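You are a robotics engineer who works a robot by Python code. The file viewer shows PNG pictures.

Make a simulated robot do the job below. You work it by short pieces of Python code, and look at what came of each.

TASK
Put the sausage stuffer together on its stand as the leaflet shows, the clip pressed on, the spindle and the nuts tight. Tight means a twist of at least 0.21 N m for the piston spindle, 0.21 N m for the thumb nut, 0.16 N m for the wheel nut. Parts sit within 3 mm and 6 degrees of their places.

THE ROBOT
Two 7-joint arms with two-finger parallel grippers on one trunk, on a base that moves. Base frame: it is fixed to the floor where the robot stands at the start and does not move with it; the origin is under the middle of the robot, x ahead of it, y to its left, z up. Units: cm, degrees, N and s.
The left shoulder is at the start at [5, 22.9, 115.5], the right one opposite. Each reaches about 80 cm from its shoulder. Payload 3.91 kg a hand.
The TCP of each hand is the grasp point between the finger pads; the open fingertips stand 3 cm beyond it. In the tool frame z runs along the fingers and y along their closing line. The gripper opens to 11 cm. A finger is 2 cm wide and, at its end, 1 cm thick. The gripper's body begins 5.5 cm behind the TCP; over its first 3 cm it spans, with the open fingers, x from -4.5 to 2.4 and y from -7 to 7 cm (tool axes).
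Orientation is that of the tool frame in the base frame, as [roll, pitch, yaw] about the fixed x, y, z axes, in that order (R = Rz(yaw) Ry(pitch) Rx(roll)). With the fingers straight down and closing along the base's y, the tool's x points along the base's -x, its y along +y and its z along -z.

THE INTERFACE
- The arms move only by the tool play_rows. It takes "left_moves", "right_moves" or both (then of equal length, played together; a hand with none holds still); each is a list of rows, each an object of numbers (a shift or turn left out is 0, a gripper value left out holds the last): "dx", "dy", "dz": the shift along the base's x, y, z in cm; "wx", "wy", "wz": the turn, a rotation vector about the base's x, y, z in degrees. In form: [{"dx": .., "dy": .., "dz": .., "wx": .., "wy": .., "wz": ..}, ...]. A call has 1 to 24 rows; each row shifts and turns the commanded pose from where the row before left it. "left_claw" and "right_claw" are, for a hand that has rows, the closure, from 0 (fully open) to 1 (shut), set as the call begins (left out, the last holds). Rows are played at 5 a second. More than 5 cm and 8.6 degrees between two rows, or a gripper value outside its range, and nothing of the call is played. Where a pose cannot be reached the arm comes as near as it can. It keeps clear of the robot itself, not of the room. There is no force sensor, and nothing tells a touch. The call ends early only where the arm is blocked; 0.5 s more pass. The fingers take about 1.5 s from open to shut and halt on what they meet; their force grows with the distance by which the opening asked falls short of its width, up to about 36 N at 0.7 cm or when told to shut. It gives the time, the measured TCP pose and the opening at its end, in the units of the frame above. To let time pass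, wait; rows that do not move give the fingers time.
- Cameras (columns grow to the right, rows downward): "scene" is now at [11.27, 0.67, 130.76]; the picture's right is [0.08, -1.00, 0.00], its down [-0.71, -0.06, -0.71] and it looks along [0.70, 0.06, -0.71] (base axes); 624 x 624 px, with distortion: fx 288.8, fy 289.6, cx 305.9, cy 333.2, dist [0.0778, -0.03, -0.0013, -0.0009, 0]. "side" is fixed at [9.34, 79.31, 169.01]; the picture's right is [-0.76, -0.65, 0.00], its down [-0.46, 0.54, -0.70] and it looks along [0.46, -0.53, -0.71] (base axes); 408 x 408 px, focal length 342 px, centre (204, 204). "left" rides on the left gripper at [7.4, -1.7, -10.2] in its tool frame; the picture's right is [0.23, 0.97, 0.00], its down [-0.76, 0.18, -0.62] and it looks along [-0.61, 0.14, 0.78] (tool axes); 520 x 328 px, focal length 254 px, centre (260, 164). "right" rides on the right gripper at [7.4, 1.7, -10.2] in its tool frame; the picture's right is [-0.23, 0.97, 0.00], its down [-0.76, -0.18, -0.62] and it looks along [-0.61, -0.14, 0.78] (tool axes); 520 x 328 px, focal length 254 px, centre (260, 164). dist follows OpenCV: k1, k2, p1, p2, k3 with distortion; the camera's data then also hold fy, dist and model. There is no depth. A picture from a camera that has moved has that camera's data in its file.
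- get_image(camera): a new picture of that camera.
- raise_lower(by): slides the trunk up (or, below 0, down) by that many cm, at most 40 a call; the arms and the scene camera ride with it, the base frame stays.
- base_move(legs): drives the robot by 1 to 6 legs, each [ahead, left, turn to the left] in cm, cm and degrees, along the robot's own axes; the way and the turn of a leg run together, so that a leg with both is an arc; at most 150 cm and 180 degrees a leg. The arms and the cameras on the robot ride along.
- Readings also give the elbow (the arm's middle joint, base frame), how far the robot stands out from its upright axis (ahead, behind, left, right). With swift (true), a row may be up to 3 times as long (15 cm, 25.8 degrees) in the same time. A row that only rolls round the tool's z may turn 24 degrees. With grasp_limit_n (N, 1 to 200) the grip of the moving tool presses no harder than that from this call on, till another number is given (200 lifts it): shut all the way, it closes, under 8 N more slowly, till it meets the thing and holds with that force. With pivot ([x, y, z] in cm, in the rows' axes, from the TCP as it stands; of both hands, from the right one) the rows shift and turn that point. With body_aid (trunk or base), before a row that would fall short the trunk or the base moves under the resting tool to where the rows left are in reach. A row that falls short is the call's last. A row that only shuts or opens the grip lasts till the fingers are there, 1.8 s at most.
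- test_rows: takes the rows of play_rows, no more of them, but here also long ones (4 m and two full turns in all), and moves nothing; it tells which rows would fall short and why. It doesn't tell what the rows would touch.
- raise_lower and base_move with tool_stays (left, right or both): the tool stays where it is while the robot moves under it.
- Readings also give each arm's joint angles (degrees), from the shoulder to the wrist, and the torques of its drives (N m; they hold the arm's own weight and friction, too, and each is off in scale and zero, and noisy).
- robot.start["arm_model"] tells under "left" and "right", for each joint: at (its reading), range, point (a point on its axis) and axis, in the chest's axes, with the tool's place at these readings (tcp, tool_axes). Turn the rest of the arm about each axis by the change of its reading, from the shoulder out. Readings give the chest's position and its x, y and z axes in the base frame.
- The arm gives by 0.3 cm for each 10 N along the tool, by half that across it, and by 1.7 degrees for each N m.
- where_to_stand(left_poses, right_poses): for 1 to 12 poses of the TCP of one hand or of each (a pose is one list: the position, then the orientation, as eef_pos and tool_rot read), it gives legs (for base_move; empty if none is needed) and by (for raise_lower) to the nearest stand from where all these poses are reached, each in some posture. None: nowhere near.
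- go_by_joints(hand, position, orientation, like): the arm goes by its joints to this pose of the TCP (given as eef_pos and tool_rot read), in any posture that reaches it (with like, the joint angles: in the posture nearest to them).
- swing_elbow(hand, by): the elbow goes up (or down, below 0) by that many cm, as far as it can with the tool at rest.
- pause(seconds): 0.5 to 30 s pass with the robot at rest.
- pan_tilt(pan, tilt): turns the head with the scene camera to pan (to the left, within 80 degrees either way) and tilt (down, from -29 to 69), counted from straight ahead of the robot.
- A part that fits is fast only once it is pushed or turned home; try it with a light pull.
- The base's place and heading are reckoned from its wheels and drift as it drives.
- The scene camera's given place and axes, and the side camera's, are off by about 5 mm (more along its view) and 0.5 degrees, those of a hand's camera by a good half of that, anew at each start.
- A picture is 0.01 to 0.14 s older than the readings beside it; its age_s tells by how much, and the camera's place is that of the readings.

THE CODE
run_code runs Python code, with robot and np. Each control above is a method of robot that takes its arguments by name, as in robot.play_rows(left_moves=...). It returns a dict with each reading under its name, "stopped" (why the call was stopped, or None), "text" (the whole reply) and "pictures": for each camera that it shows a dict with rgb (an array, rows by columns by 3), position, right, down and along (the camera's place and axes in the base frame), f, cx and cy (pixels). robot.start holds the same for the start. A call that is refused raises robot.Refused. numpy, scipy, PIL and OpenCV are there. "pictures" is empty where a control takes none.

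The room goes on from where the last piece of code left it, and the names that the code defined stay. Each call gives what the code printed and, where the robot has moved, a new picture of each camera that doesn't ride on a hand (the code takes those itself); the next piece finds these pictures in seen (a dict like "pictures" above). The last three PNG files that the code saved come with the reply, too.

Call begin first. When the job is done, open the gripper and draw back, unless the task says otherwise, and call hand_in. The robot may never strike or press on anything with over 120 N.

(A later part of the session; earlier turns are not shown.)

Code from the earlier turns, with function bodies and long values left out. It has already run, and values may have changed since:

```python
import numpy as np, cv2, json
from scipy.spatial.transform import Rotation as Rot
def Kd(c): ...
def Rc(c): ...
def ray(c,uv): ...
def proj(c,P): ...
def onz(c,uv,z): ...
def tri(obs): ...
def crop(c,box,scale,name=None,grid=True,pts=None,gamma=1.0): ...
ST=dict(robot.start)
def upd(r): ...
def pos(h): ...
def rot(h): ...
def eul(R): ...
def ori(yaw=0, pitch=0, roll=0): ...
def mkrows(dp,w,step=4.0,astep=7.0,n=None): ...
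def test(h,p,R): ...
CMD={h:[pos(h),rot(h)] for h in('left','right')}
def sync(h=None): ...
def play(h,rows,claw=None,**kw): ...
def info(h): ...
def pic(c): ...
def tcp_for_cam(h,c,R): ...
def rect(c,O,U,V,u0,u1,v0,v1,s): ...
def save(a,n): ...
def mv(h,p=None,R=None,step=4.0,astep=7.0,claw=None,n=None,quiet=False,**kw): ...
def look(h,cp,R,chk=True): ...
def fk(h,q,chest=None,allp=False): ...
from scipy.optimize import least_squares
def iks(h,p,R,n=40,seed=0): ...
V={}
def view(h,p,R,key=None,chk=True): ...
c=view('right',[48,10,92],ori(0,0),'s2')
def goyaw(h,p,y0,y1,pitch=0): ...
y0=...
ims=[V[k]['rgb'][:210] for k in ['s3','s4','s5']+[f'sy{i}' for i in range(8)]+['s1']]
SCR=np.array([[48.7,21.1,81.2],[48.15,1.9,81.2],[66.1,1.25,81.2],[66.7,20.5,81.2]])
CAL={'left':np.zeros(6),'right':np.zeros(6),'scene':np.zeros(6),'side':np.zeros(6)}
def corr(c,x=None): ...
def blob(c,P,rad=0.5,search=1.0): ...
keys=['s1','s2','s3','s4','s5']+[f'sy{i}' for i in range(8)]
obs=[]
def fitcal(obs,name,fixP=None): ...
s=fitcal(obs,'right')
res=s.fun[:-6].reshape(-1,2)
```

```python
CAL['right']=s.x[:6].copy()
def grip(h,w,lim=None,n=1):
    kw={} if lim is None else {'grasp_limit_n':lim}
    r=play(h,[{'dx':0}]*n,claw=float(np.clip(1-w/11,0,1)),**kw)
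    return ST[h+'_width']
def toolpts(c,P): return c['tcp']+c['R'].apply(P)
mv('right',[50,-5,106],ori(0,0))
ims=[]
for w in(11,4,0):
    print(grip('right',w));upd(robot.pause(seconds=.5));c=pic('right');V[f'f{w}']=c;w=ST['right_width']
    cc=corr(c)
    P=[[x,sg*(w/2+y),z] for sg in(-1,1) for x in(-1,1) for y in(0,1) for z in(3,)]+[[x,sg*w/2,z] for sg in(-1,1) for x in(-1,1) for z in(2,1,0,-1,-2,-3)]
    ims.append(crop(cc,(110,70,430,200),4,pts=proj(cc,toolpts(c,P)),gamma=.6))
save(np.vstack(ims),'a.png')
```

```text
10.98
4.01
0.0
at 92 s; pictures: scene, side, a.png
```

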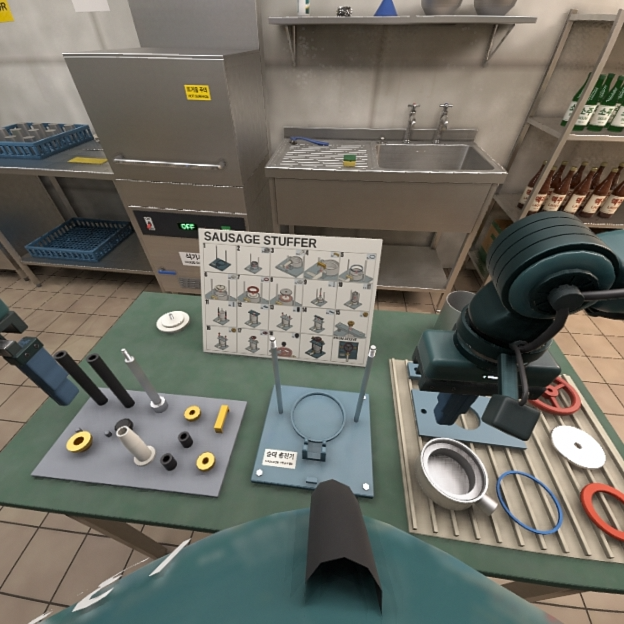

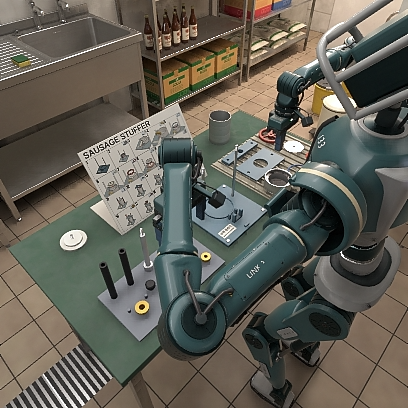

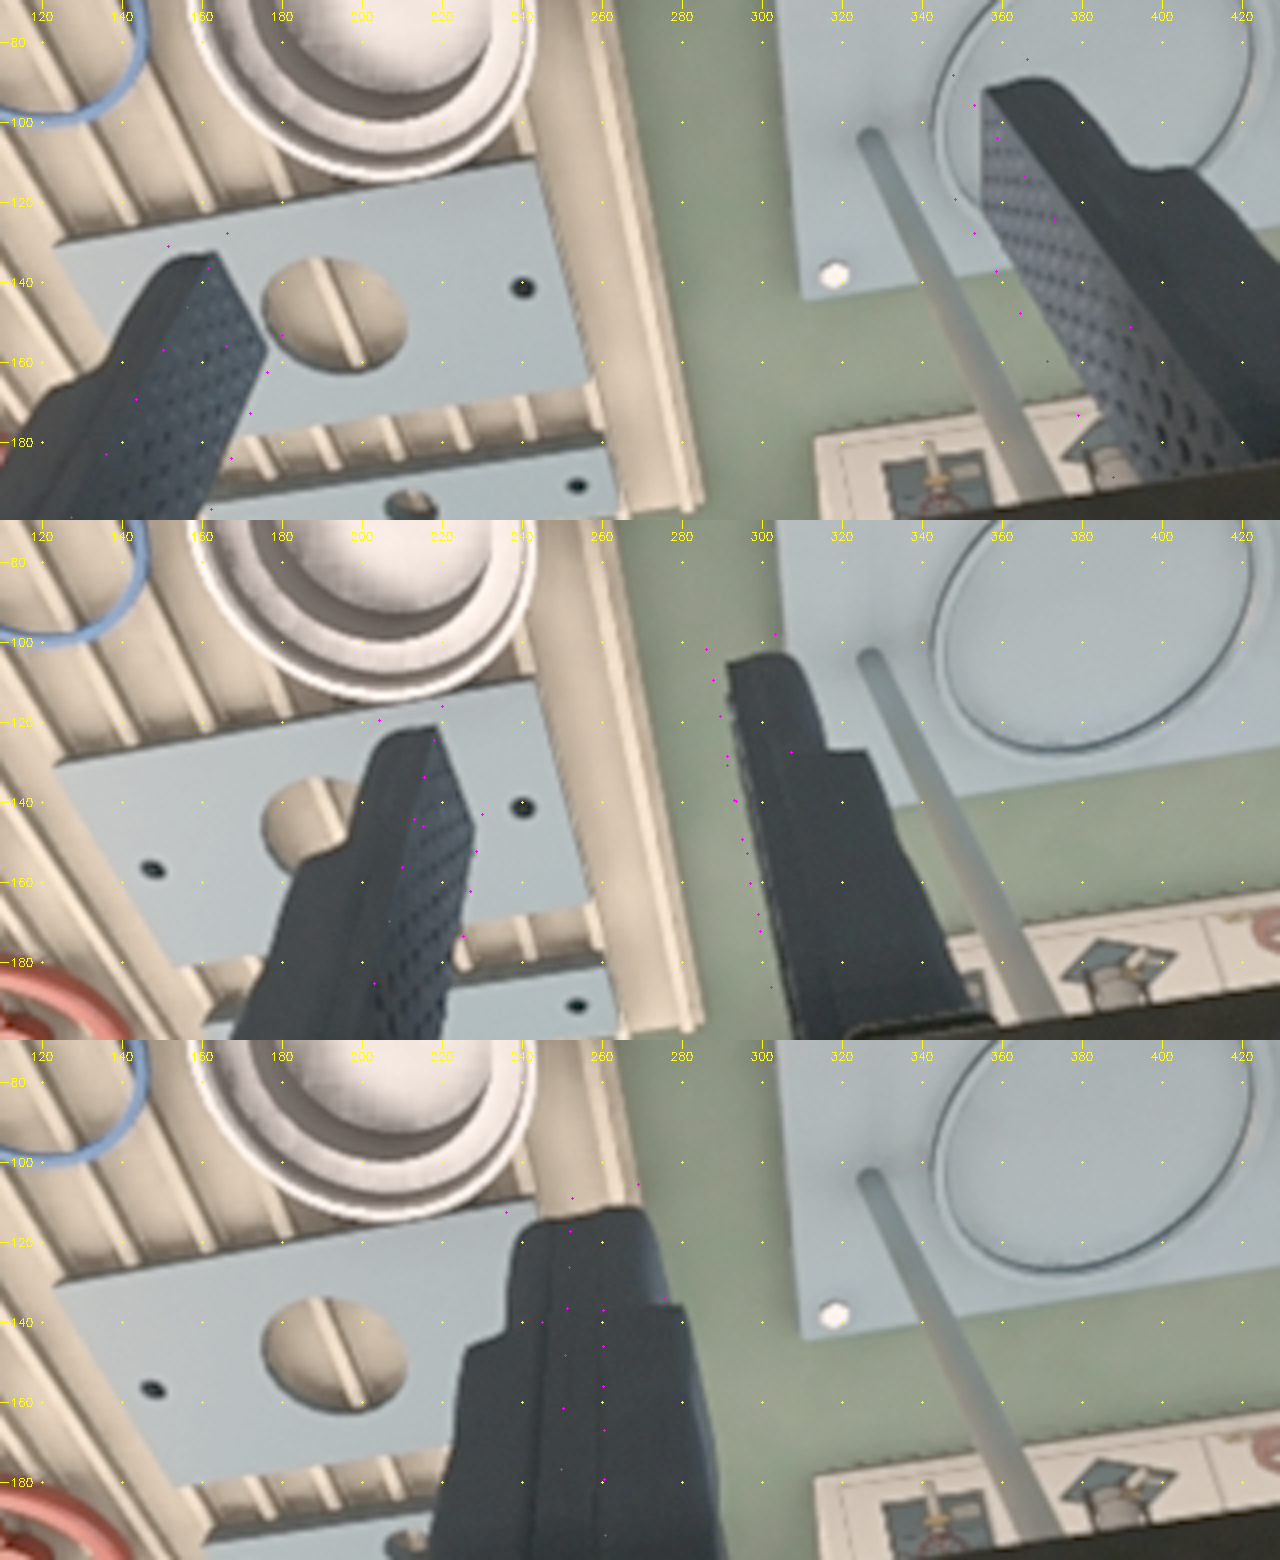

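```python
fo=[('f11',[1,-5.49,3],(163.5,132.5)),('f11',[-1,-5.49,3],(176.5,157)),('f11',[1,5.49,3],(355,91.5)),('f11',[-1,5.49,3],(355,122)),('f4',[1,-2,3],(218.5,120.7)),('f4',[-1,-2,3],(228.3,146)),('f4',[1,2,3],(291,105))]
def noisy(c,n):
    # pose noise about the TCP
    d=dict(c);Rn=Rot.from_rotvec(np.radians(n[3:])).as_matrix()
    d['position']=c['tcp']+n[:3]+Rn@(c['position']-c['tcp'])
    for k in('right','down','along'): d[k]=Rn@c[k]
    return d
def ba(obs,fo,tipfree=False,P0=SCR,fixP=False):
    ks=sorted(set(o[0] for o in obs));npn=len(P0)*3
    def f(x):
        P=x[8:8+npn].reshape(-1,3);N=x[8+npn:].reshape(-1,6)
        cs={k:noisy(corr(V[k],x[:6]),N[i]) for i,k in enumerate(ks)}
        a=np.concatenate([(proj(cs[k],P[j])-uv)/.25 for k,j,uv in obs])
        b=np.concatenate([(proj(corr(V[k],x[:6]),toolpts(V[k],np.array(p)*[1+x[6],1,1]+[0,0,x[7]]))-uv)/.5 for k,p,uv in fo]) if fo else []
        return np.r_[a,b,x[:3]/.2,x[3:6]/.3,x[6]/.1,x[7]/(.3 if tipfree else .03),(N/[.05,.05,.05,.12,.12,.12]).ravel(),(P-P0).ravel()/(.02 if fixP else 5)]
    s=least_squares(f,np.r_[np.zeros(8),P0.ravel(),np.zeros(6*len(ks))],loss='soft_l1',f_scale=2)
    return s,ks
good=[o for o in obs if blob(V[o[0]],SCR[o[1]],search=1.3)[2]>.72]
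for tf in(True,False):
    s,ks=ba(good,fo,tf);print(s.x[:8],s.cost);print(s.x[8:20].reshape(4,3));print(s.fun[:2*len(good)].std()*.25,s.fun[2*len(good):2*len(good)+14]*.5);print(s.x[20:].reshape(-1,6).std(0))
    cov=np.linalg.inv(s.jac.T@s.jac);print('sd',np.sqrt(np.diag(cov))[:11])
```

```text
[-0.08  0.13  0.09 -0.16 -0.35  0.1  -0.08 -0.37] 28.36089293645207
[[49.11 20.82 82.08]
 [48.43  1.84 82.  ]
 [66.42  1.18 82.07]
 [67.12 20.21 82.04]]
0.09455919115787095 [-0.46 -0.11 -0.14 -0.07 -0.18  0.16 -0.28 -0.19  1.28 -0.36  1.11  0.49 -1.51  0.55]
[0.03 0.04 0.02 0.07 0.06 0.04]
sd [0.03 0.1  0.12 0.1  0.09 0.12 0.01 0.16 0.04 0.04 0.19]
[-0.08 -0.09  0.36 -0.17 -0.35  0.1  -0.08 -0.01] 30.900618895933054
[[49.1  20.82 81.72]
 [48.42  1.84 81.63]
 [66.42  1.18 81.7 ]
 [67.12 20.21 81.66]]
0.09691825722417331 [-0.39 -0.15 -0.08 -0.11 -0.25  0.16 -0.35 -0.2   1.32 -0.38  1.13  0.46 -1.53  0.54]
[0.04 0.04 0.02 0.07 0.07 0.05]
sd [0.03 0.04 0.05 0.1  0.09 0.12 0.01 0.03 0.04 0.04 0.1 ]
at 92 s; pictures: none, as the robot has not moved
```

```python
CAL['right']=s.x[:6].copy();SCR=s.x[8:20].reshape(4,3).copy();obsR=good;foR=fo
grip('right',11)
mv('right',[48,-22,110],ori())
mv('left',[47,28,110],ori())
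view('left',[48,12,104],ori(0,0),'l1')
view('left',[48,11,93],ori(0,0),'l2')
view('left',[49,14,96],ori(-25,0),'l3')
view('left',[47,9,96],ori(30,0),'l4')
view('left',[48,12,109],ori(0,0))
y0=0
for i,(y,p) in enumerate([(-40,[51,18,108.5]),(0,[50,13,108.5]),(45,[51,7,108.5]),(90,[56,4,108.5]),(135,[62,5,108.5]),(180,[64,10,108.5]),(225,[63,16,108.5]),(260,[59,18,108.5])]):
    goyaw('left',p,y0,y);y0=y
    upd(robot.pause(seconds=.5));V[f'ly{i}']=pic('left')
info('left')
goyaw('left',[52,22,109],y0,0)
ims=[V[k]['rgb'][:210] for k in ['l1','l2','l3','l4']+[f'ly{i}' for i in range(8)]]
save(np.vstack([np.hstack(ims[i:i+3]) for i in range(0,12,3)]),'a.png')
ims=[]
for w in(11,4):
    print(grip('left',w));upd(robot.pause(seconds=.5));c=pic('left');V[f'g{w}']=c;w=ST['left_width']
    cc=corr(c)
    P=[[x,sg*(w/2),3] for sg in(-1,1) for x in(-.92,.92)]
    ims.append(crop(cc,(120,65,400,175),5,pts=proj(cc,toolpts(c,P)),gamma=.6))
save(np.vstack(ims),'b.png');grip('left',11)
```

```text
ERR right [0.22 0.13 0.08] [ 0.4 -0.  -0.2]
left [ 58.9   17.96 108.44] [179.6   0.2  79.5] w 11.02 q [131.0, 19.8, -127.7, 107.1, -55.6, 62.6, 144.9] tq [11.93, 0.41, 4.96, -3.09, -0.03, -0.04, -0.06]
11.02
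4.0
at 139 s; pictures: scene, side, a.png, b.png
```

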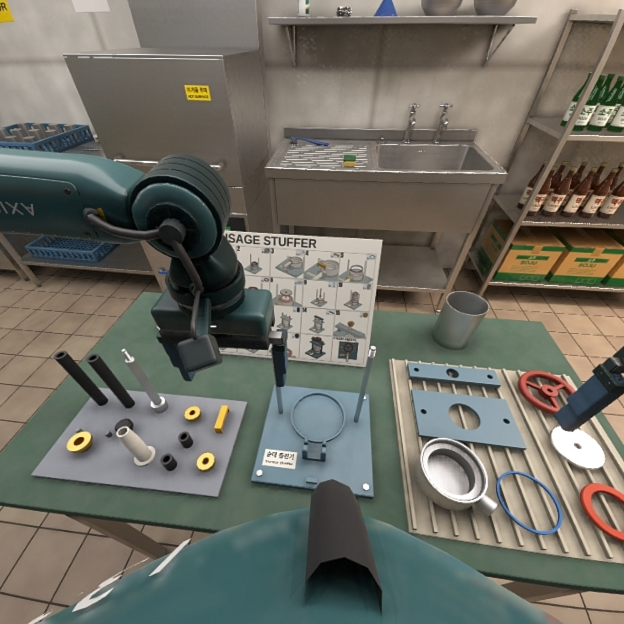

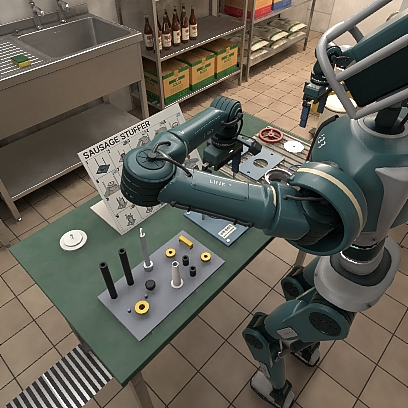

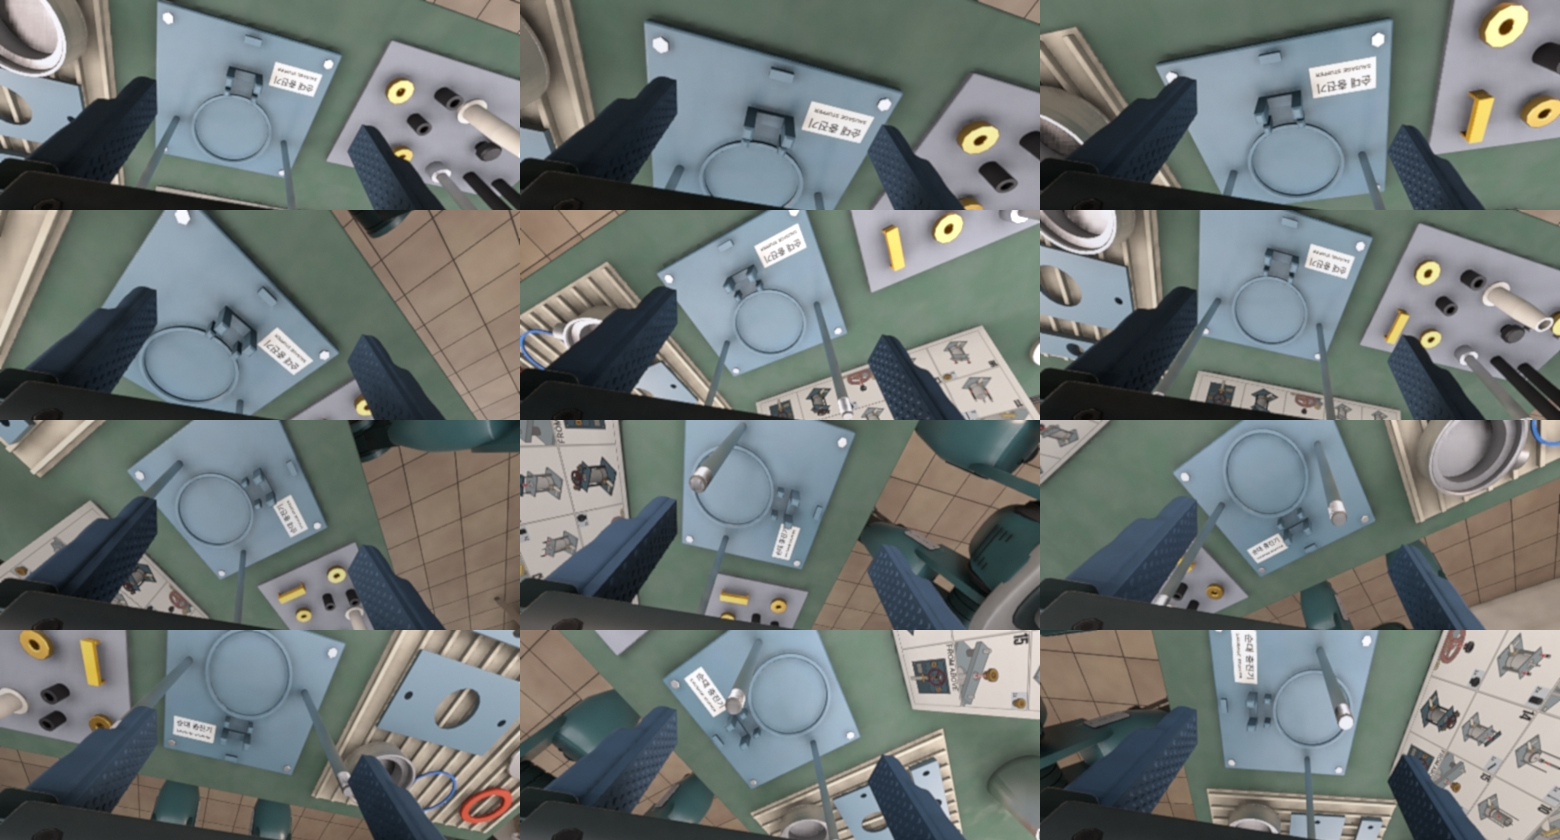

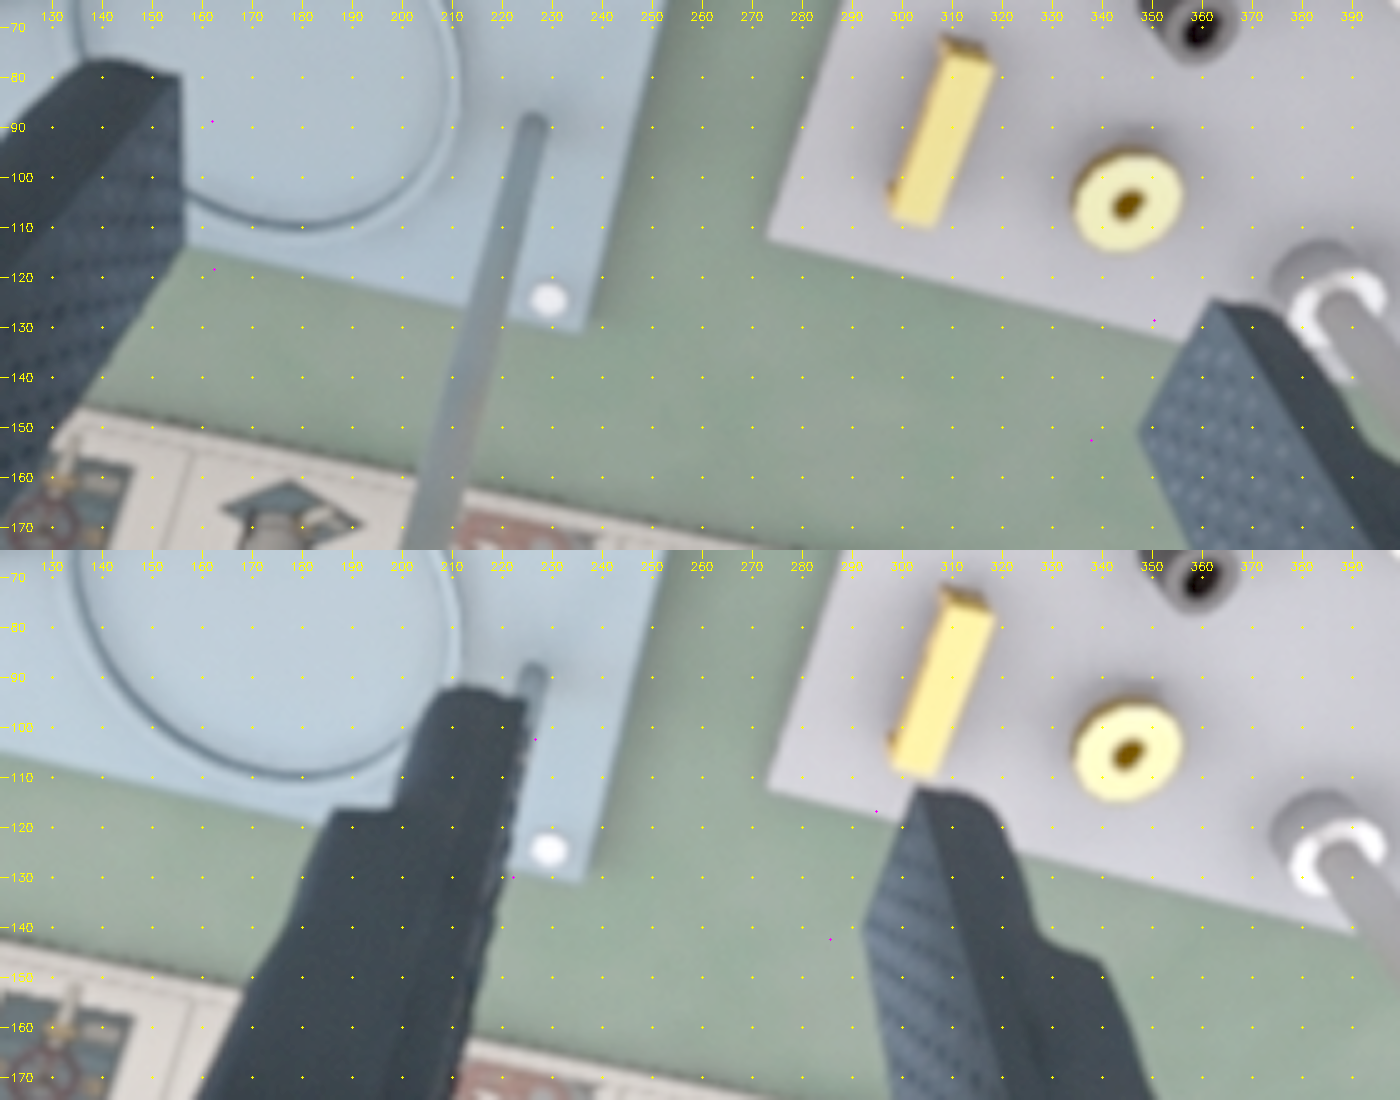

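```python
foL=[('g11',[1,-5.51,3],(155.6,80)),('g11',[-1,-5.51,3],(157,113.5)),('g11',[1,5.51,3],(362.3,124.5)),('g11',[-1,5.51,3],(347,151)),('g4',[1,-2,3],(225,94.7)),('g4',[1,2,3],(303,112)),('g4',[-1,2,3],(291.8,140))]
keysL=['l1','l2','l3','l4']+[f'ly{i}' for i in range(8)]
CAL['left']=np.array([-.1,.2,1.1,0,0,0])
for it in range(2):
    obsL=[]
    for k in keysL:
        for j in range(4):
            b=blob(corr(V[k]),SCR[j],search=1.0)
            if b and b[2]>.65: obsL.append((k,j,b[0]))
    s,ks=ba(obsL,foL,False,P0=SCR);CAL['left']=s.x[:6].copy()
    print(len(obsL),s.x[:8],s.cost);print(s.x[8:20].reshape(4,3));print(s.fun[:2*len(obsL)].std()*.25,s.fun[2*len(obsL):2*len(obsL)+14]*.5);print(s.x[20:].reshape(-1,6).std(0))
print(SCR)
```

```text
25 [-0.33  0.04  1.3   0.   -0.51 -0.09 -0.07 -0.01] 42.05077937281815
[[49.18 20.98 81.21]
 [48.48  1.73 81.21]
 [66.59  1.13 81.39]
 [67.31 20.27 81.32]]
0.1122789504297932 [ 0.09 -0.18 -0.66 -0.01 -0.24 -0.01  0.33  0.14  2.25  0.56 -1.1  -0.57 -0.55  0.05]
[0.03 0.03 0.02 0.09 0.05 0.12]
25 [-0.33  0.04  1.3  -0.01 -0.52 -0.09 -0.07 -0.01] 41.76977493422682
[[49.18 20.98 81.21]
 [48.48  1.73 81.21]
 [66.6   1.13 81.39]
 [67.31 20.27 81.31]]
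0.10961745526852701 [ 0.09 -0.18 -0.66 -0.01 -0.23 -0.01  0.33  0.14  2.25  0.56 -1.1  -0.57 -0.55  0.05]
[0.03 0.03 0.02 0.09 0.05 0.12]
[[49.1  20.82 81.72]
 [48.42  1.84 81.63]
 [66.42  1.18 81.7 ]
 [67.12 20.21 81.66]]
at 139 s; pictures: none, as the robot has not moved
```

```python
def ba2(ffree):
    allo=obsR+obsL;ks=sorted(set(o[0] for o in allo))
    fos=[o for o in foR if not(o[0]=='f4' and o[1][1]>0)]+[o for o in foL if not(o[0]=='g4' and o[1][1]<0)]
    def cam(k,x):
        i=0 if V[k]['name']=='right' else 1
        c=corr(V[k],x[6*i:6*i+6]);c['f']=c['f']*(1+x[12+i]);return c
    def f(x):
        P=x[17:29].reshape(-1,3);N=x[29:].reshape(-1,6)
        cs={k:noisy(cam(k,x),N[i]) for i,k in enumerate(ks)}
        a=np.concatenate([(proj(cs[k],P[j])-uv)/.2 for k,j,uv in allo])
        b=np.concatenate([(proj(cam(k,x),toolpts(V[k],np.array(p)*[1+x[14],1,1]+[0,np.sign(p[1])*x[16],x[15]]))-uv)/.5 for k,p,uv in fos])
        return np.r_[a,b,x[0:3]/[.3,.3,.8],x[3:6]/.3,x[6:9]/[.3,.3,.8],x[9:12]/.3,x[12:14]/(.03 if ffree else 1e-4),x[14]/.1,x[15]/.03,x[16]/.1,(N/[.04,.04,.04,.1,.1,.1]).ravel()]
    s=least_squares(f,np.r_[CAL['right'],CAL['left'],np.zeros(5),SCR.ravel(),np.zeros(6*len(ks))],loss='soft_l1',f_scale=2)
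    print(s.x[:6],s.x[6:12],s.x[12:14]*100,s.x[14:17],s.cost);P=s.x[17:29].reshape(4,3);print(P,np.linalg.norm(P-np.roll(P,1,0),axis=1))
    print(s.fun[2*len(allo):2*len(allo)+2*len(fos)]*.5)
    cov=np.linalg.inv(s.jac.T@s.jac);print('sd',np.sqrt(np.diag(cov))[:20])
    return s,ks
sA,ks=ba2(False);sB,ks=ba2(True)
```

```text
[-0.08 -0.08  0.07 -0.09 -0.35  0.15] [-0.33  0.02  0.95  0.32 -0.55 -0.07] [-0. -0.] [-0.06 -0.01  0.12] 68.92495103413978
[[49.07 20.94 81.63]
 [48.4   1.74 81.56]
 [66.56  1.1  81.67]
 [67.24 20.29 81.64]] [18.18 19.21 18.17 19.2 ]
[-0.39 -0.15 -0.06 -0.05  0.02  0.3  -0.13  0.02  0.16 -0.08  0.08  0.79  0.17 -0.05 -0.55 -0.2  -0.76 -0.06 -0.12 -0.2  -0.14 -0.29  0.39 -0.  ]
sd [0.03 0.03 0.08 0.09 0.07 0.09 0.03 0.03 0.08 0.09 0.07 0.08 0.   0.   0.01 0.03 0.02 0.03 0.03 0.07]
[-0.07 -0.09  0.11 -0.06 -0.34  0.16] [-0.33  0.01  1.01  0.36 -0.56 -0.08] [-0.29 -0.39] [-0.06 -0.01  0.12] 68.35778353402401
[[49.06 20.95 81.64]
 [48.39  1.73 81.56]
 [66.58  1.09 81.66]
 [67.27 20.31 81.63]] [18.22 19.23 18.2  19.24]
[-0.35 -0.15 -0.   -0.08 -0.01  0.32 -0.17  0.03  0.18 -0.08  0.09  0.77  0.1  -0.07 -0.58 -0.19 -0.72 -0.05 -0.11 -0.2  -0.09 -0.28  0.42  0.  ]
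sd [0.03 0.03 0.1  0.09 0.07 0.09 0.03 0.03 0.1  0.1  0.07 0.08 0.   0.   0.01 0.03 0.02 0.03 0.03 0.07]
at 139 s; pictures: none, as the robot has not moved
```

```python
CAL['right']=sA.x[:6].copy();CAL['left']=sA.x[6:12].copy();SCR=sA.x[17:29].reshape(4,3).copy()
N=sA.x[29:].reshape(-1,6)
W={k:noisy(corr(V[k]),N[i]) for i,k in enumerate(ks)}
from scipy.ndimage import map_coordinates,gaussian_filter
def circ(C,r,n=72,a0=0,a1=360,R=None):
    t=np.radians(np.linspace(a0,a1,n,endpoint=False));P=np.c_[r*np.cos(t),r*np.sin(t),0*t]
    if R is not None:P=R.apply(P)
    return P+np.array(C,float)
def topview(c,C,half,z,s=40,yaw=0,name=None,gamma=1,marks=None,grid=1.0):
    # forward (+x) is up, +y is left
    a=np.radians(yaw);X=np.array([np.cos(a),np.sin(a),0]);Y=np.array([-np.sin(a),np.cos(a),0])
    hx,hy=(half,half) if np.isscalar(half) else half
    O=np.array([C[0],C[1],z]);im=rect(c,O,-Y,X,-hy,hy,-hx,hx,s)
    if gamma!=1: im=(255*(im/255.)**gamma).astype(np.uint8)
    im=np.ascontiguousarray(im)
    if grid:
        for i in np.arange(-int(hx/grid),int(hx/grid)+1)*grid:
            for j in np.arange(-int(hy/grid),int(hy/grid)+1)*grid:
                cv2.circle(im,(int(round((hy-j)*s)),int(round((hx-i)*s))),2 if(i==0 and j==0) else 1,(255,0,0) if(i==0 or j==0) else (255,255,0),-1)
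    if marks is not None:
        for m in np.array(marks).reshape(-1,3):
            uv=proj(c,m);q=onz(c,uv,z)-O
            cv2.circle(im,(int(round((hy-q@Y)*s)),int(round((hx-q@X)*s))),1,(255,0,255),-1)
    if name: save(im,name)
    return im
def tile(ims,nc):
    h=max(i.shape[0] for i in ims);w=max(i.shape[1] for i in ims)
    ims=[np.pad(i,((0,h-i.shape[0]+3),(0,w-i.shape[1]+3),(0,0))) for i in ims]
    while len(ims)%nc: ims.append(np.zeros_like(ims[0]))
    return np.vstack([np.hstack(ims[i:i+nc]) for i in range(0,len(ims),nc)])
SY=-2.02;SC=SCR.mean(0);RS=Rot.from_euler('z',SY,degrees=True)
save(tile([topview(W[k],SC,(11,11),81.3,22,SY) for k in ['s1','sy1','sy3','sy5','sy7','s3']],3),'a.png')
save(tile([crop(W[k],np.r_[proj(W[k],SC+[-3.5,0,1])-35,proj(W[k],SC+[-3.5,0,1])+35],6,gamma=.7) for k in ['s2','s3','s4','s5','sy3','sy5']],3),'b.png')
```

```text
at 139 s; pictures: a.png, b.png
```

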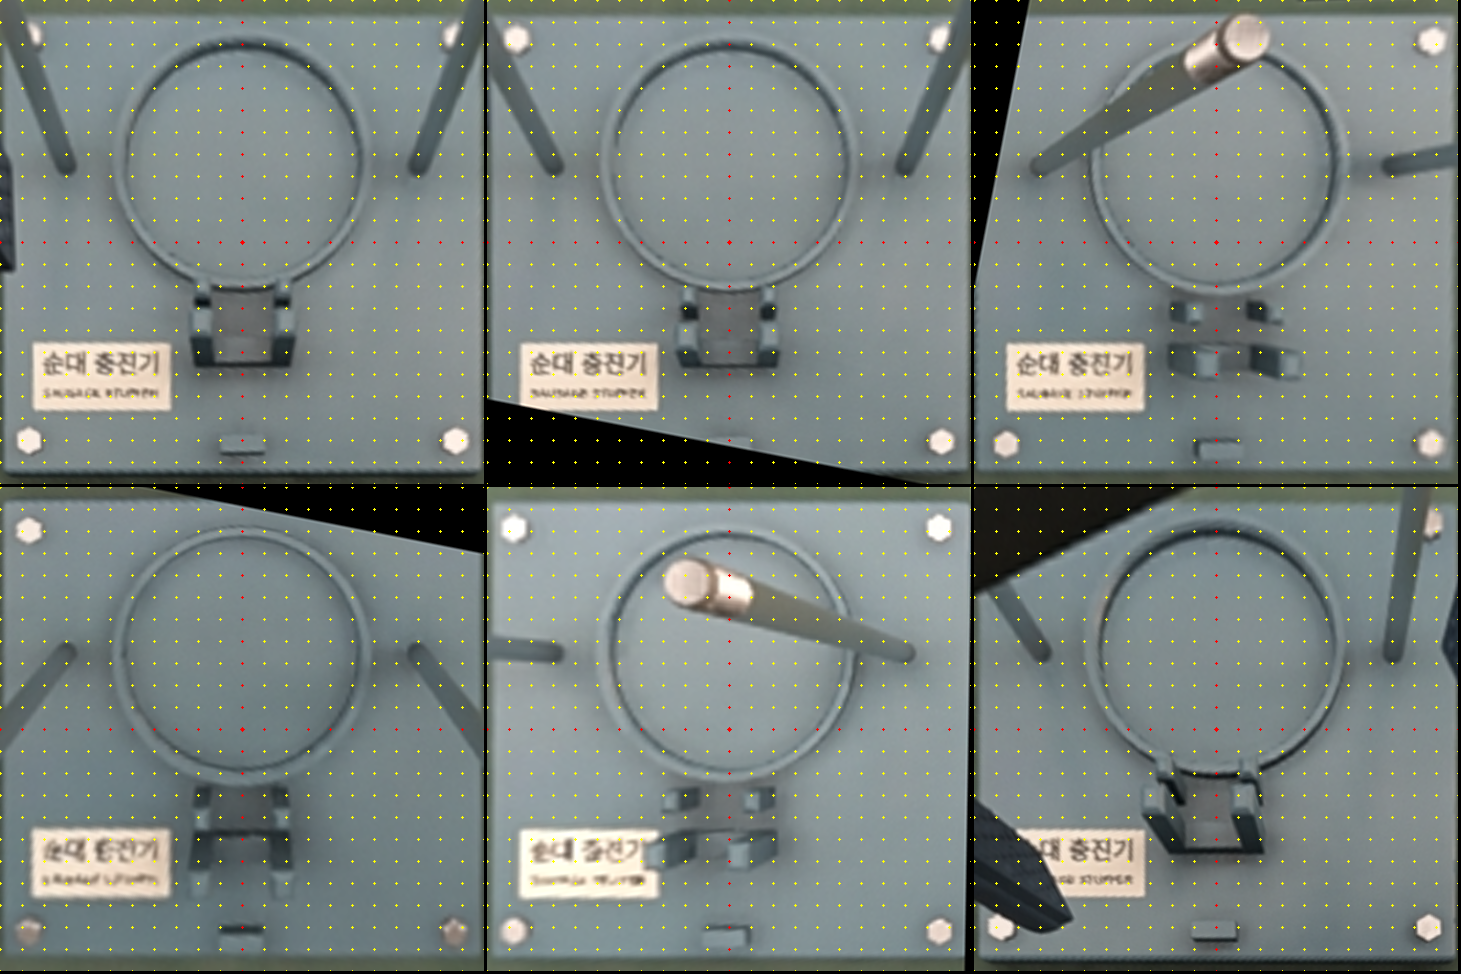

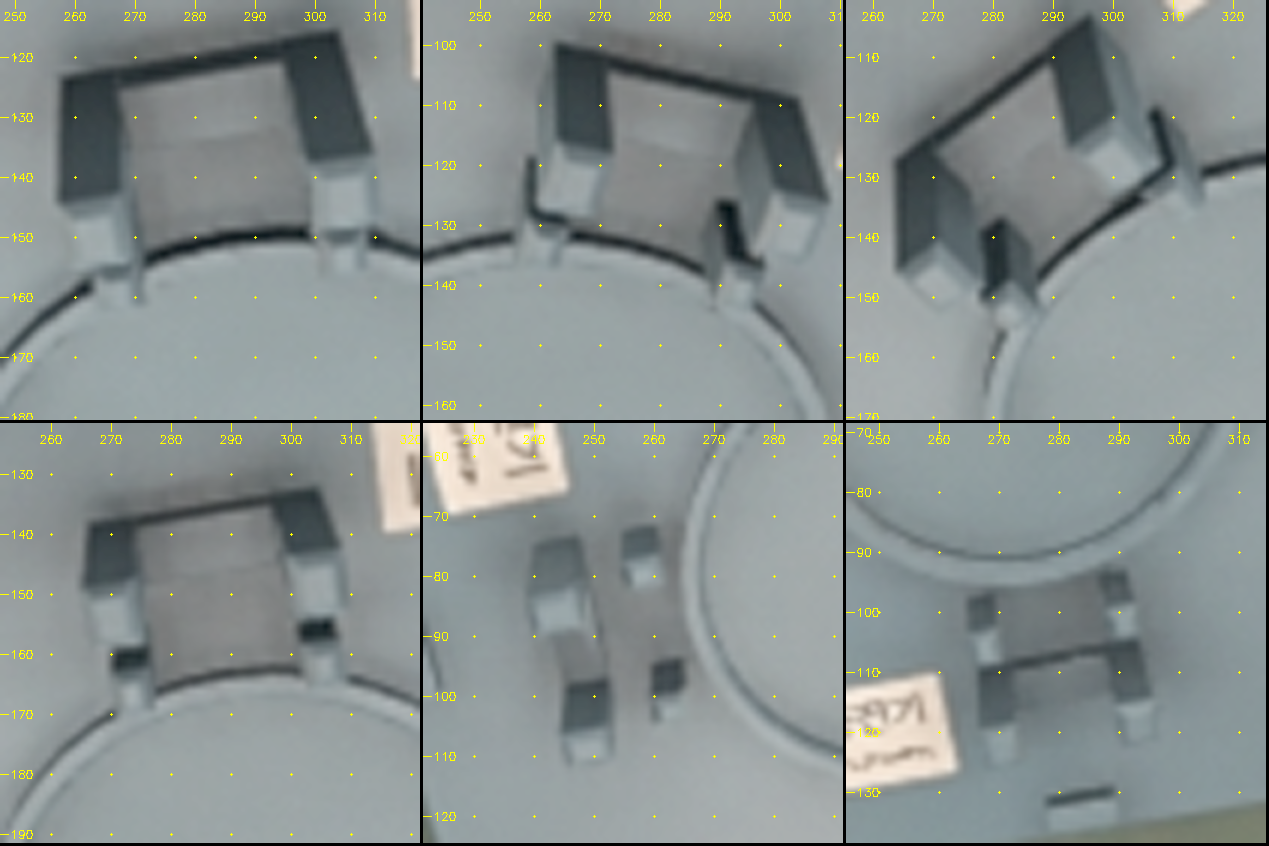

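```python
AX=SC+RS.apply([3.5,0,0]);AX[2]=0
def S(x,y=0,z=0): return AX+RS.apply([x,y,z])
def Sinv(P): return RS.inv().apply(np.array(P)-AX)
def T(*o):
    P,e=tri([(W[k] if isinstance(k,str) else k,uv) for k,uv in o]);return P,e
for n,o in [('front post R top',[('s2',(263.5,149.5)),('s3',(265.5,122.8)),('s4',(271,147)),('s5',(270.3,153.5)),('sy3',(248.7,108.2)),('sy5',(293,118.5))]),
 ('front post L top',[('s2',(304.3,142.5)),('s3',(301.8,130.3)),('s4',(300.3,127.5)),('s5',(303.3,148)),('sy3',(244.5,86.5)),('sy5',(270.3,122.3))]),
 ('rear post R top',[('s3',(258.8,134)),('s4',(283.5,152.5)),('s5',(273.5,167.5)),('sy3',(261.3,102.8))]),
 ('rear post L top',[('s3',(292.7,141.8)),('s4',(311.5,135)),('s5',(304.7,162.8)),('sy3',(258.3,80))]),
 ('front R bottom out',[('s2',(258,123.3)),('s3',(262.5,99.7)),('s4',(263.7,127)),('s5',(266.2,138))]),
 ('front L bottom out',[('s2',(303.5,115.7)),('s3',(302.8,108.8)),('s4',(296,103)),('s5',(303.7,132.3))]),
 ('front R top out',[('s2',(257.3,144.5)),('s3',(262.3,116.5)),('s4',(264,146)),('s5',(265.3,149.7))]),
 ('front L top out',[('s2',(309.3,135.8)),('s3',(307.7,126)),('s4',(301,121.5)),('s5',(307.3,142.3))]),
 ('front R top in',[('s2',(268,143.3)),('s3',(271.7,118)),('s5',(274,148.8))]),
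 ('front L top in',[('s2',(298.5,137.7)),('s3',(298.3,124.8)),('s4',(293,125.5)),('s5',(299.2,143.7))]),
 ('sill R',[('s2',(267,124.8)),('s3',(271.5,104.2)),('s4',(270,126.5)),('s5',(274,138.7))])]:
    P,e=T(*o);print(n,Sinv(P),e)
mv('left',[46,44,110],ori())
c=view('right',[47,-14,98],ori(0,0),'p1');crop(c,(60,0,460,210),3,'a.png')
c=view('right',[47,-26,97],ori(0,0),'p2');crop(c,(60,0,460,210),3,'b.png')
```

```text
front post R top [-8.63 -1.72 84.82] [0.5, 1.0, 0.2, 0.4, 0.6, 0.5]
front post L top [-8.59  1.68 84.81] [0.4, 0.3, 0.6, 1.3, 0.6, 0.7]
rear post R top [-6.63 -1.76 83.69] [1.8, 1.1, 0.7, 1.2]
rear post L top [-6.51  1.69 83.65] [0.5, 0.9, 0.9, 0.6]
front R bottom out [-9.15 -2.15 81.21] [0.3, 0.5, 0.2, 0.5]
front L bottom out [-9.14  2.12 81.23] [0.3, 0.2, 0.3, 0.6]
front R top out [-9.09 -2.2  84.7 ] [0.3, 0.4, 0.3, 0.1]
front L top out [-9.15  2.09 84.82] [0.7, 0.1, 1.4, 0.8]
front R top in [-9.   -1.31 84.57] [0.4, 0.4, 0.1]
front L top in [-9.08  1.25 84.67] [0.2, 0.8, 0.2, 0.7]
sill R [-9.22 -1.28 82.03] [0.6, 0.1, 0.6, 0.2]
at 144 s; pictures: scene, side, a.png, b.png
```

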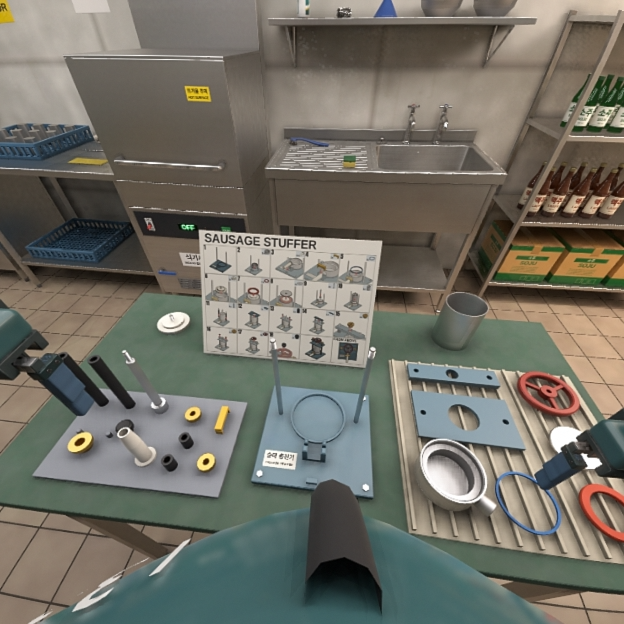

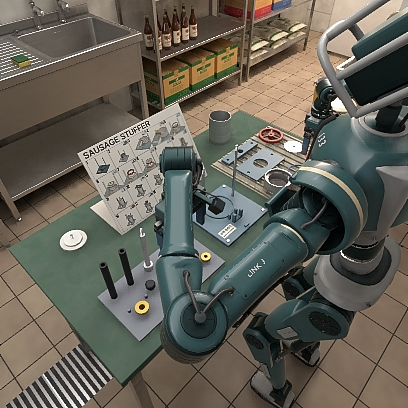

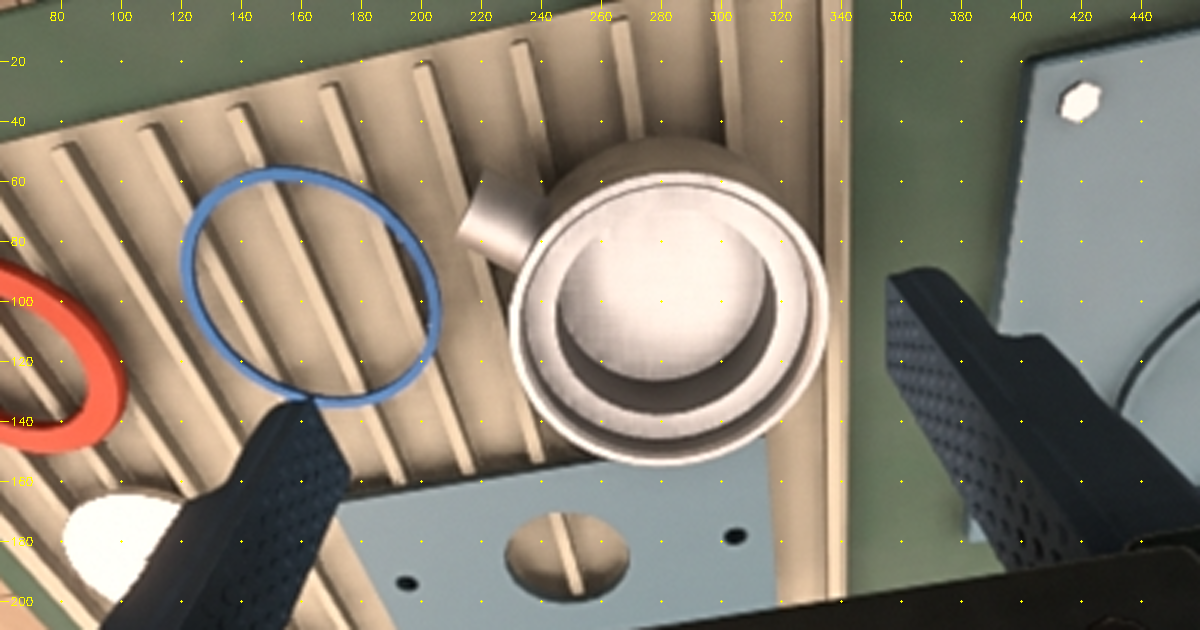

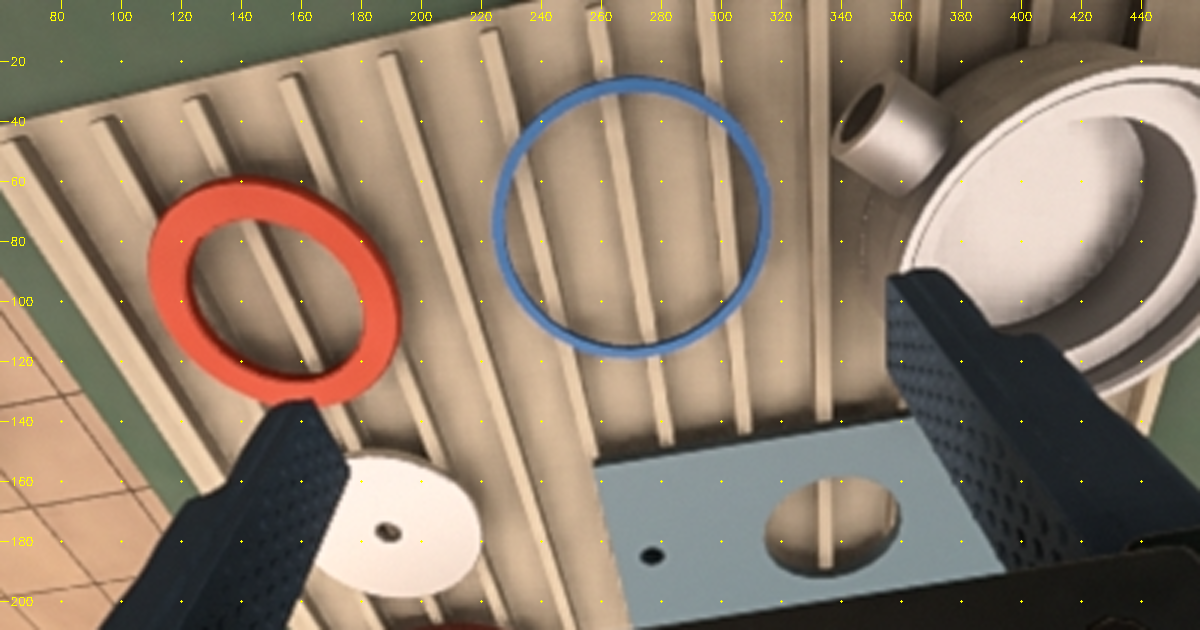

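```python
view('right',[48,-20,97],ori(35,0),'p3')
view('right',[50,-30,97],ori(0,0),'p4')
view('right',[60,-32,97],ori(0,0),'p5')
view('right',[60,-18,97],ori(0,0),'p6')
view('right',[62,-14,98],ori(-45,0),'p7')
view('right',[54,-12,98],ori(-90,0),'p8')
view('right',[56,-30,97],ori(-90,0),'p9')
view('right',[67,-31,97],ori(-80,0),'p10')
view('right',[56,-20,100],ori(-130,0),'p11')
goyaw('right',[50,-18,102],-130,0)
save(tile([V[f'p{i}']['rgb'][:210] for i in range(3,12)],3),'a.png')
```

```text
at 170 s; pictures: scene, side, a.png
```

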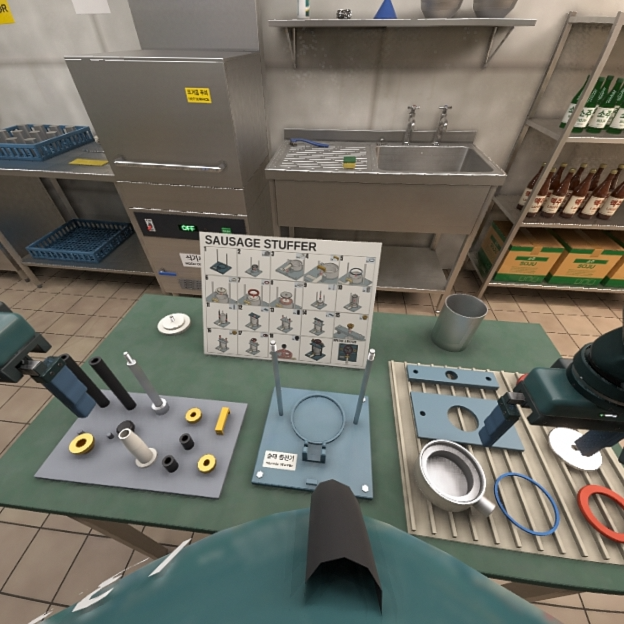

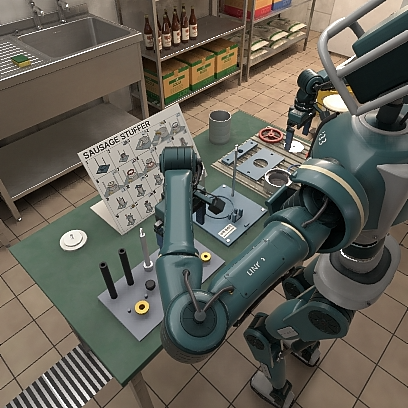

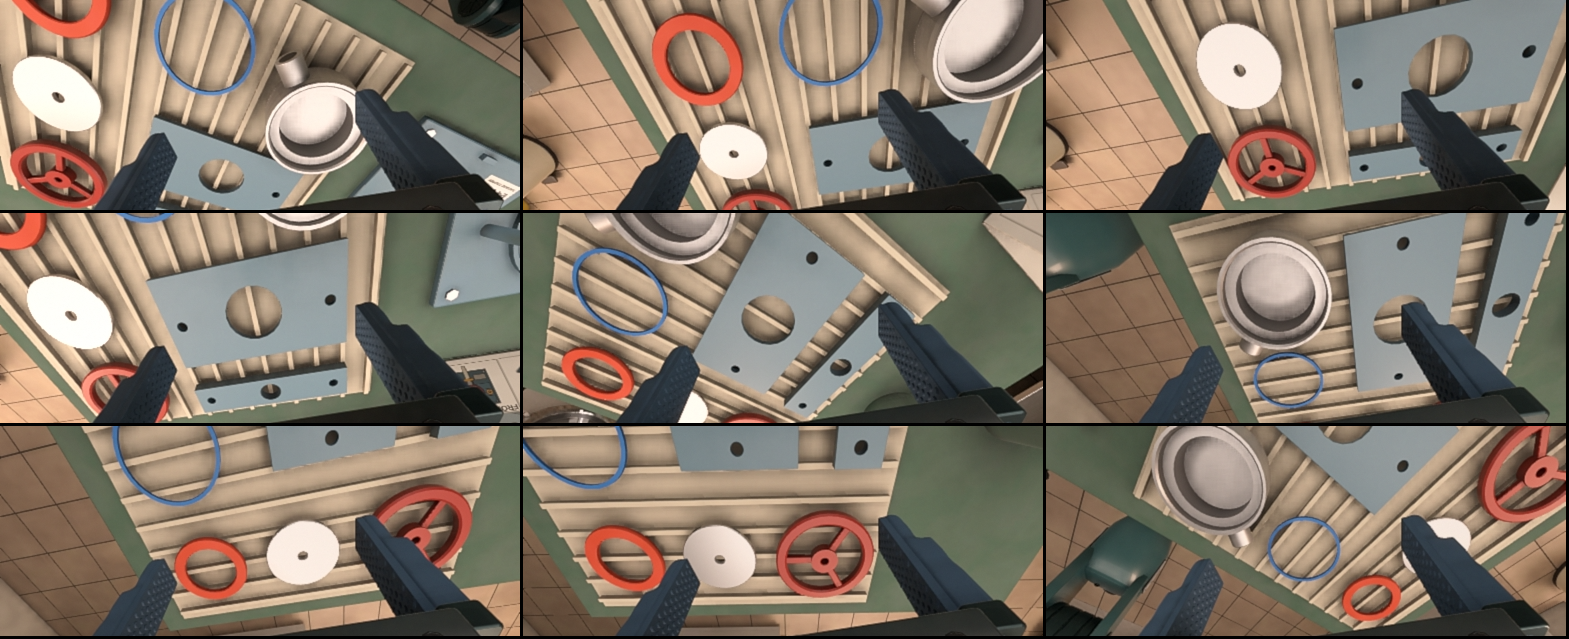

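```python
def fingermask(c):
    # rough mask of own fingers and hand body in a hand camera's picture
    H,Wd=c['rgb'].shape[:2];m=np.zeros((H,Wd),np.uint8)
    if 'tcp' not in c: return m
    c0=corr(c);w=c.get('w',11.0)
    for sg in(-1,1):
        for (ya,yb,za,zb) in((0,1.15,-6,3.1),(0,1.9,-6,.5),(0,2.4,-6,-3.5)):
            P=[[x,sg*(w/2+y),z] for x in(-1.1,1.1) for y in(ya-.05,yb) for z in(za,zb)]
            cv2.fillConvexPoly(m,cv2.convexHull(np.round(proj(c0,toolpts(c,P))).astype(np.int32)),1)
    if c['name']=='right': poly=[(0,250),(200,218),(460,175),(520,200),(520,328),(0,328)]
    else: poly=[(0,170),(30,160),(320,212),(520,250),(520,328),(0,328)]
    cv2.fillPoly(m,[np.array(poly,np.int32)],1)
    return cv2.dilate(m,np.ones((3,3),np.uint8))
_pic=pic
def pic(c):
    p=dict(robot.get_image(camera=c)['pictures'][c]);p['name']=c
    if c in('left','right'): p['tcp']=pos(c);p['R']=rot(c);p['w']=ST[c+'_width']
    return p
def edges(c,P,Tn,rng=2.5,pol=0,chan=None,thr=6,mask=True):
    # P points, Tn 3D tangents -> found image points, normals, valid
    uv=proj(c,P);t=proj(c,P+.01*Tn)-uv;t/=np.linalg.norm(t,axis=1,keepdims=True)+1e-12
    nrm=np.c_[-t[:,1],t[:,0]]
    ss=np.arange(-rng-1,rng+1.01,.25)
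    im=c['rgb'].astype(np.float32)
    if chan is not None: im=(im@np.array(chan,np.float32))[...,None]
    prof=0
    for dt in(-1,0,1):
        X=uv[:,None,:]+ss[None,:,None]*nrm[:,None,:]+dt*t[:,None,:]*.8
        prof=prof+np.stack([map_coordinates(im[...,k],[X[...,1],X[...,0]],order=1,mode='nearest') for k in range(im.shape[2])],-1)/3
    g=(prof[:,4:]-prof[:,:-4]);sm=ss[2:-2]
    G=np.linalg.norm(g,axis=2)/np.sqrt(g.shape[2]) if pol==0 else g.mean(2)*pol
    G=gaussian_filter(G,(0,1.2))
    Gw=G*np.exp(-.5*(sm/(rng*1.2))**2)
    i=np.argmax(Gw,1);ar=np.arange(len(P))
    for _ in range(3):
        i=np.clip(i,1,len(sm)-2);i=i+np.argmax(np.stack([G[ar,i-1],G[ar,i],G[ar,i+1]],1),1)-1
    ok=(i>0)&(i<len(sm)-1);i=np.clip(i,1,len(sm)-2)
    a,b,d=G[ar,i-1],G[ar,i],G[ar,i+1];off=sm[i]+.25*np.clip(.5*(a-d)/(a-2*b+d-1e-9),-1,1)
    q=uv+off[:,None]*nrm;H,Wd=im.shape[:2]
    ok&=(b>thr)&(q[:,0]>2)&(q[:,0]<Wd-3)&(q[:,1]>2)&(q[:,1]<H-3)
    if mask and 'tcp' in c:
        if '_m' not in c: c['_m']=fingermask(c)
        qi=np.clip(np.round(q).astype(int),0,[Wd-1,H-1]);ok&=c['_m'][qi[:,1],qi[:,0]]==0
    return q,nrm,ok
def ecirc(C,r,c=None,side='all',n=90,R=None,a0=0,a1=360,span=80):
    # side: all / near / far (as seen from the camera)
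    Rr=Rot.identity() if R is None else R
    if side!='all':
        d=Rr.inv().apply(np.array(c['position'])-np.array(C));a=np.degrees(np.arctan2(d[1],d[0]))+(180 if side=='far' else 0);a0,a1=a-span,a+span;n=n//2
    t=np.radians(np.linspace(a0,a1,n,endpoint=False))
    return np.array(C,float)+Rr.apply(np.c_[r*np.cos(t),r*np.sin(t),0*t]),Rr.apply(np.c_[-np.sin(t),np.cos(t),0*t])
def eline(A,B,n=20):
    A=np.array(A,float);B=np.array(B,float);t=np.linspace(.08,.92,n)[:,None]
    return A+(B-A)*t,np.tile((B-A)/np.linalg.norm(B-A),(n,1))
def esil(A,B,rA,rB,c,sg,n=20):
    # silhouette line of a cone between axis points A and B
    A=np.array(A,float);B=np.array(B,float);ax=(B-A)/np.linalg.norm(B-A);out=[]
    for Pp,r in((A,rA),(B,rB)):
        d=np.array(c['position'])-Pp;d=d-ax*(d@ax);D=np.linalg.norm(d);d/=D;e=np.cross(ax,d)
        cs=min(r/D,.99);out.append(Pp+r*(cs*d+sg*np.sqrt(1-cs*cs)*e))
    return eline(out[0],out[1],n)
def efit(cams,model,x0,rngs=(4,2.5,1.5,1.5),prior=None,free=None,verbose=True,**kw):
    # model(x,c) -> list of (P,T) or (P,T,opts)
    x=np.array(x0,float);free=np.arange(len(x)) if free is None else np.array(free)
    for rg in rngs:
        E=[[edges(c,m[0],m[1],rg,**{**kw,**(m[2] if len(m)>2 else {})}) for m in model(x,c)] for c in cams]
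        def f(y):
            xx=x.copy();xx[free]=y;r=[]
            for c,Ec in zip(cams,E):
                for m,(q,nr,ok) in zip(model(xx,c),Ec):
                    if ok.any(): r.append(((proj(c,m[0][ok])-q[ok])*nr[ok]).sum(1))
            if prior is not None: r.append(((xx-np.array(x0))/np.array(prior))[free])
            return np.concatenate(r)
        s=least_squares(f,x[free],loss='cauchy',f_scale=.5);x[free]=s.x
    if verbose: print('fit',np.round(x,3).tolist(),'n',len(s.fun),'med',round(float(np.median(np.abs(s.fun))),2))
    return x
def overlay(c,model,x,scale=5,pad=12,gamma=1,box=None):
    uv=proj(c,np.vstack([m[0] for m in model(x,c)]))
    if box is None: box=np.r_[uv.min(0)-pad,uv.max(0)+pad]
    return crop(c,box,scale,pts=uv,gamma=gamma)
for k in V:
    if k not in W: W[k]=corr(V[k])
c=W['p1']
print(onz(c,[(283,105.5),(230,108),(336,103),(283,57),(283,154.5)],85.2))
def potm(x,c):
    C=x[:2]
    return [ecirc([*C,x[2]],x[3]),ecirc([*C,x[2]],x[4]),ecirc([*C,x[5]],x[6],c,'far',span=100)]
P0=onz(c,(282.5,108),85.2)
cams=[W[k] for k in['p1','p3','p8','p11','p2']]
xp=efit(cams,potm,[P0[0],P0[1],85.2,5.1,4.8,84.2,3.7])
save(tile([overlay(c,potm,xp,4) for c in cams],3),'a.png')
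```

```text
[[ 50.91 -12.28  85.2 ]
 [ 49.98 -17.43  85.2 ]
 [ 51.83  -7.19  85.2 ]
 [ 46.41 -11.51  85.2 ]
 [ 56.81 -13.3   85.2 ]]
fit [51.35, -12.475, 85.12, 4.996, 4.995, 84.473, 3.761] n 842 med 0.42
at 170 s; pictures: a.png
```

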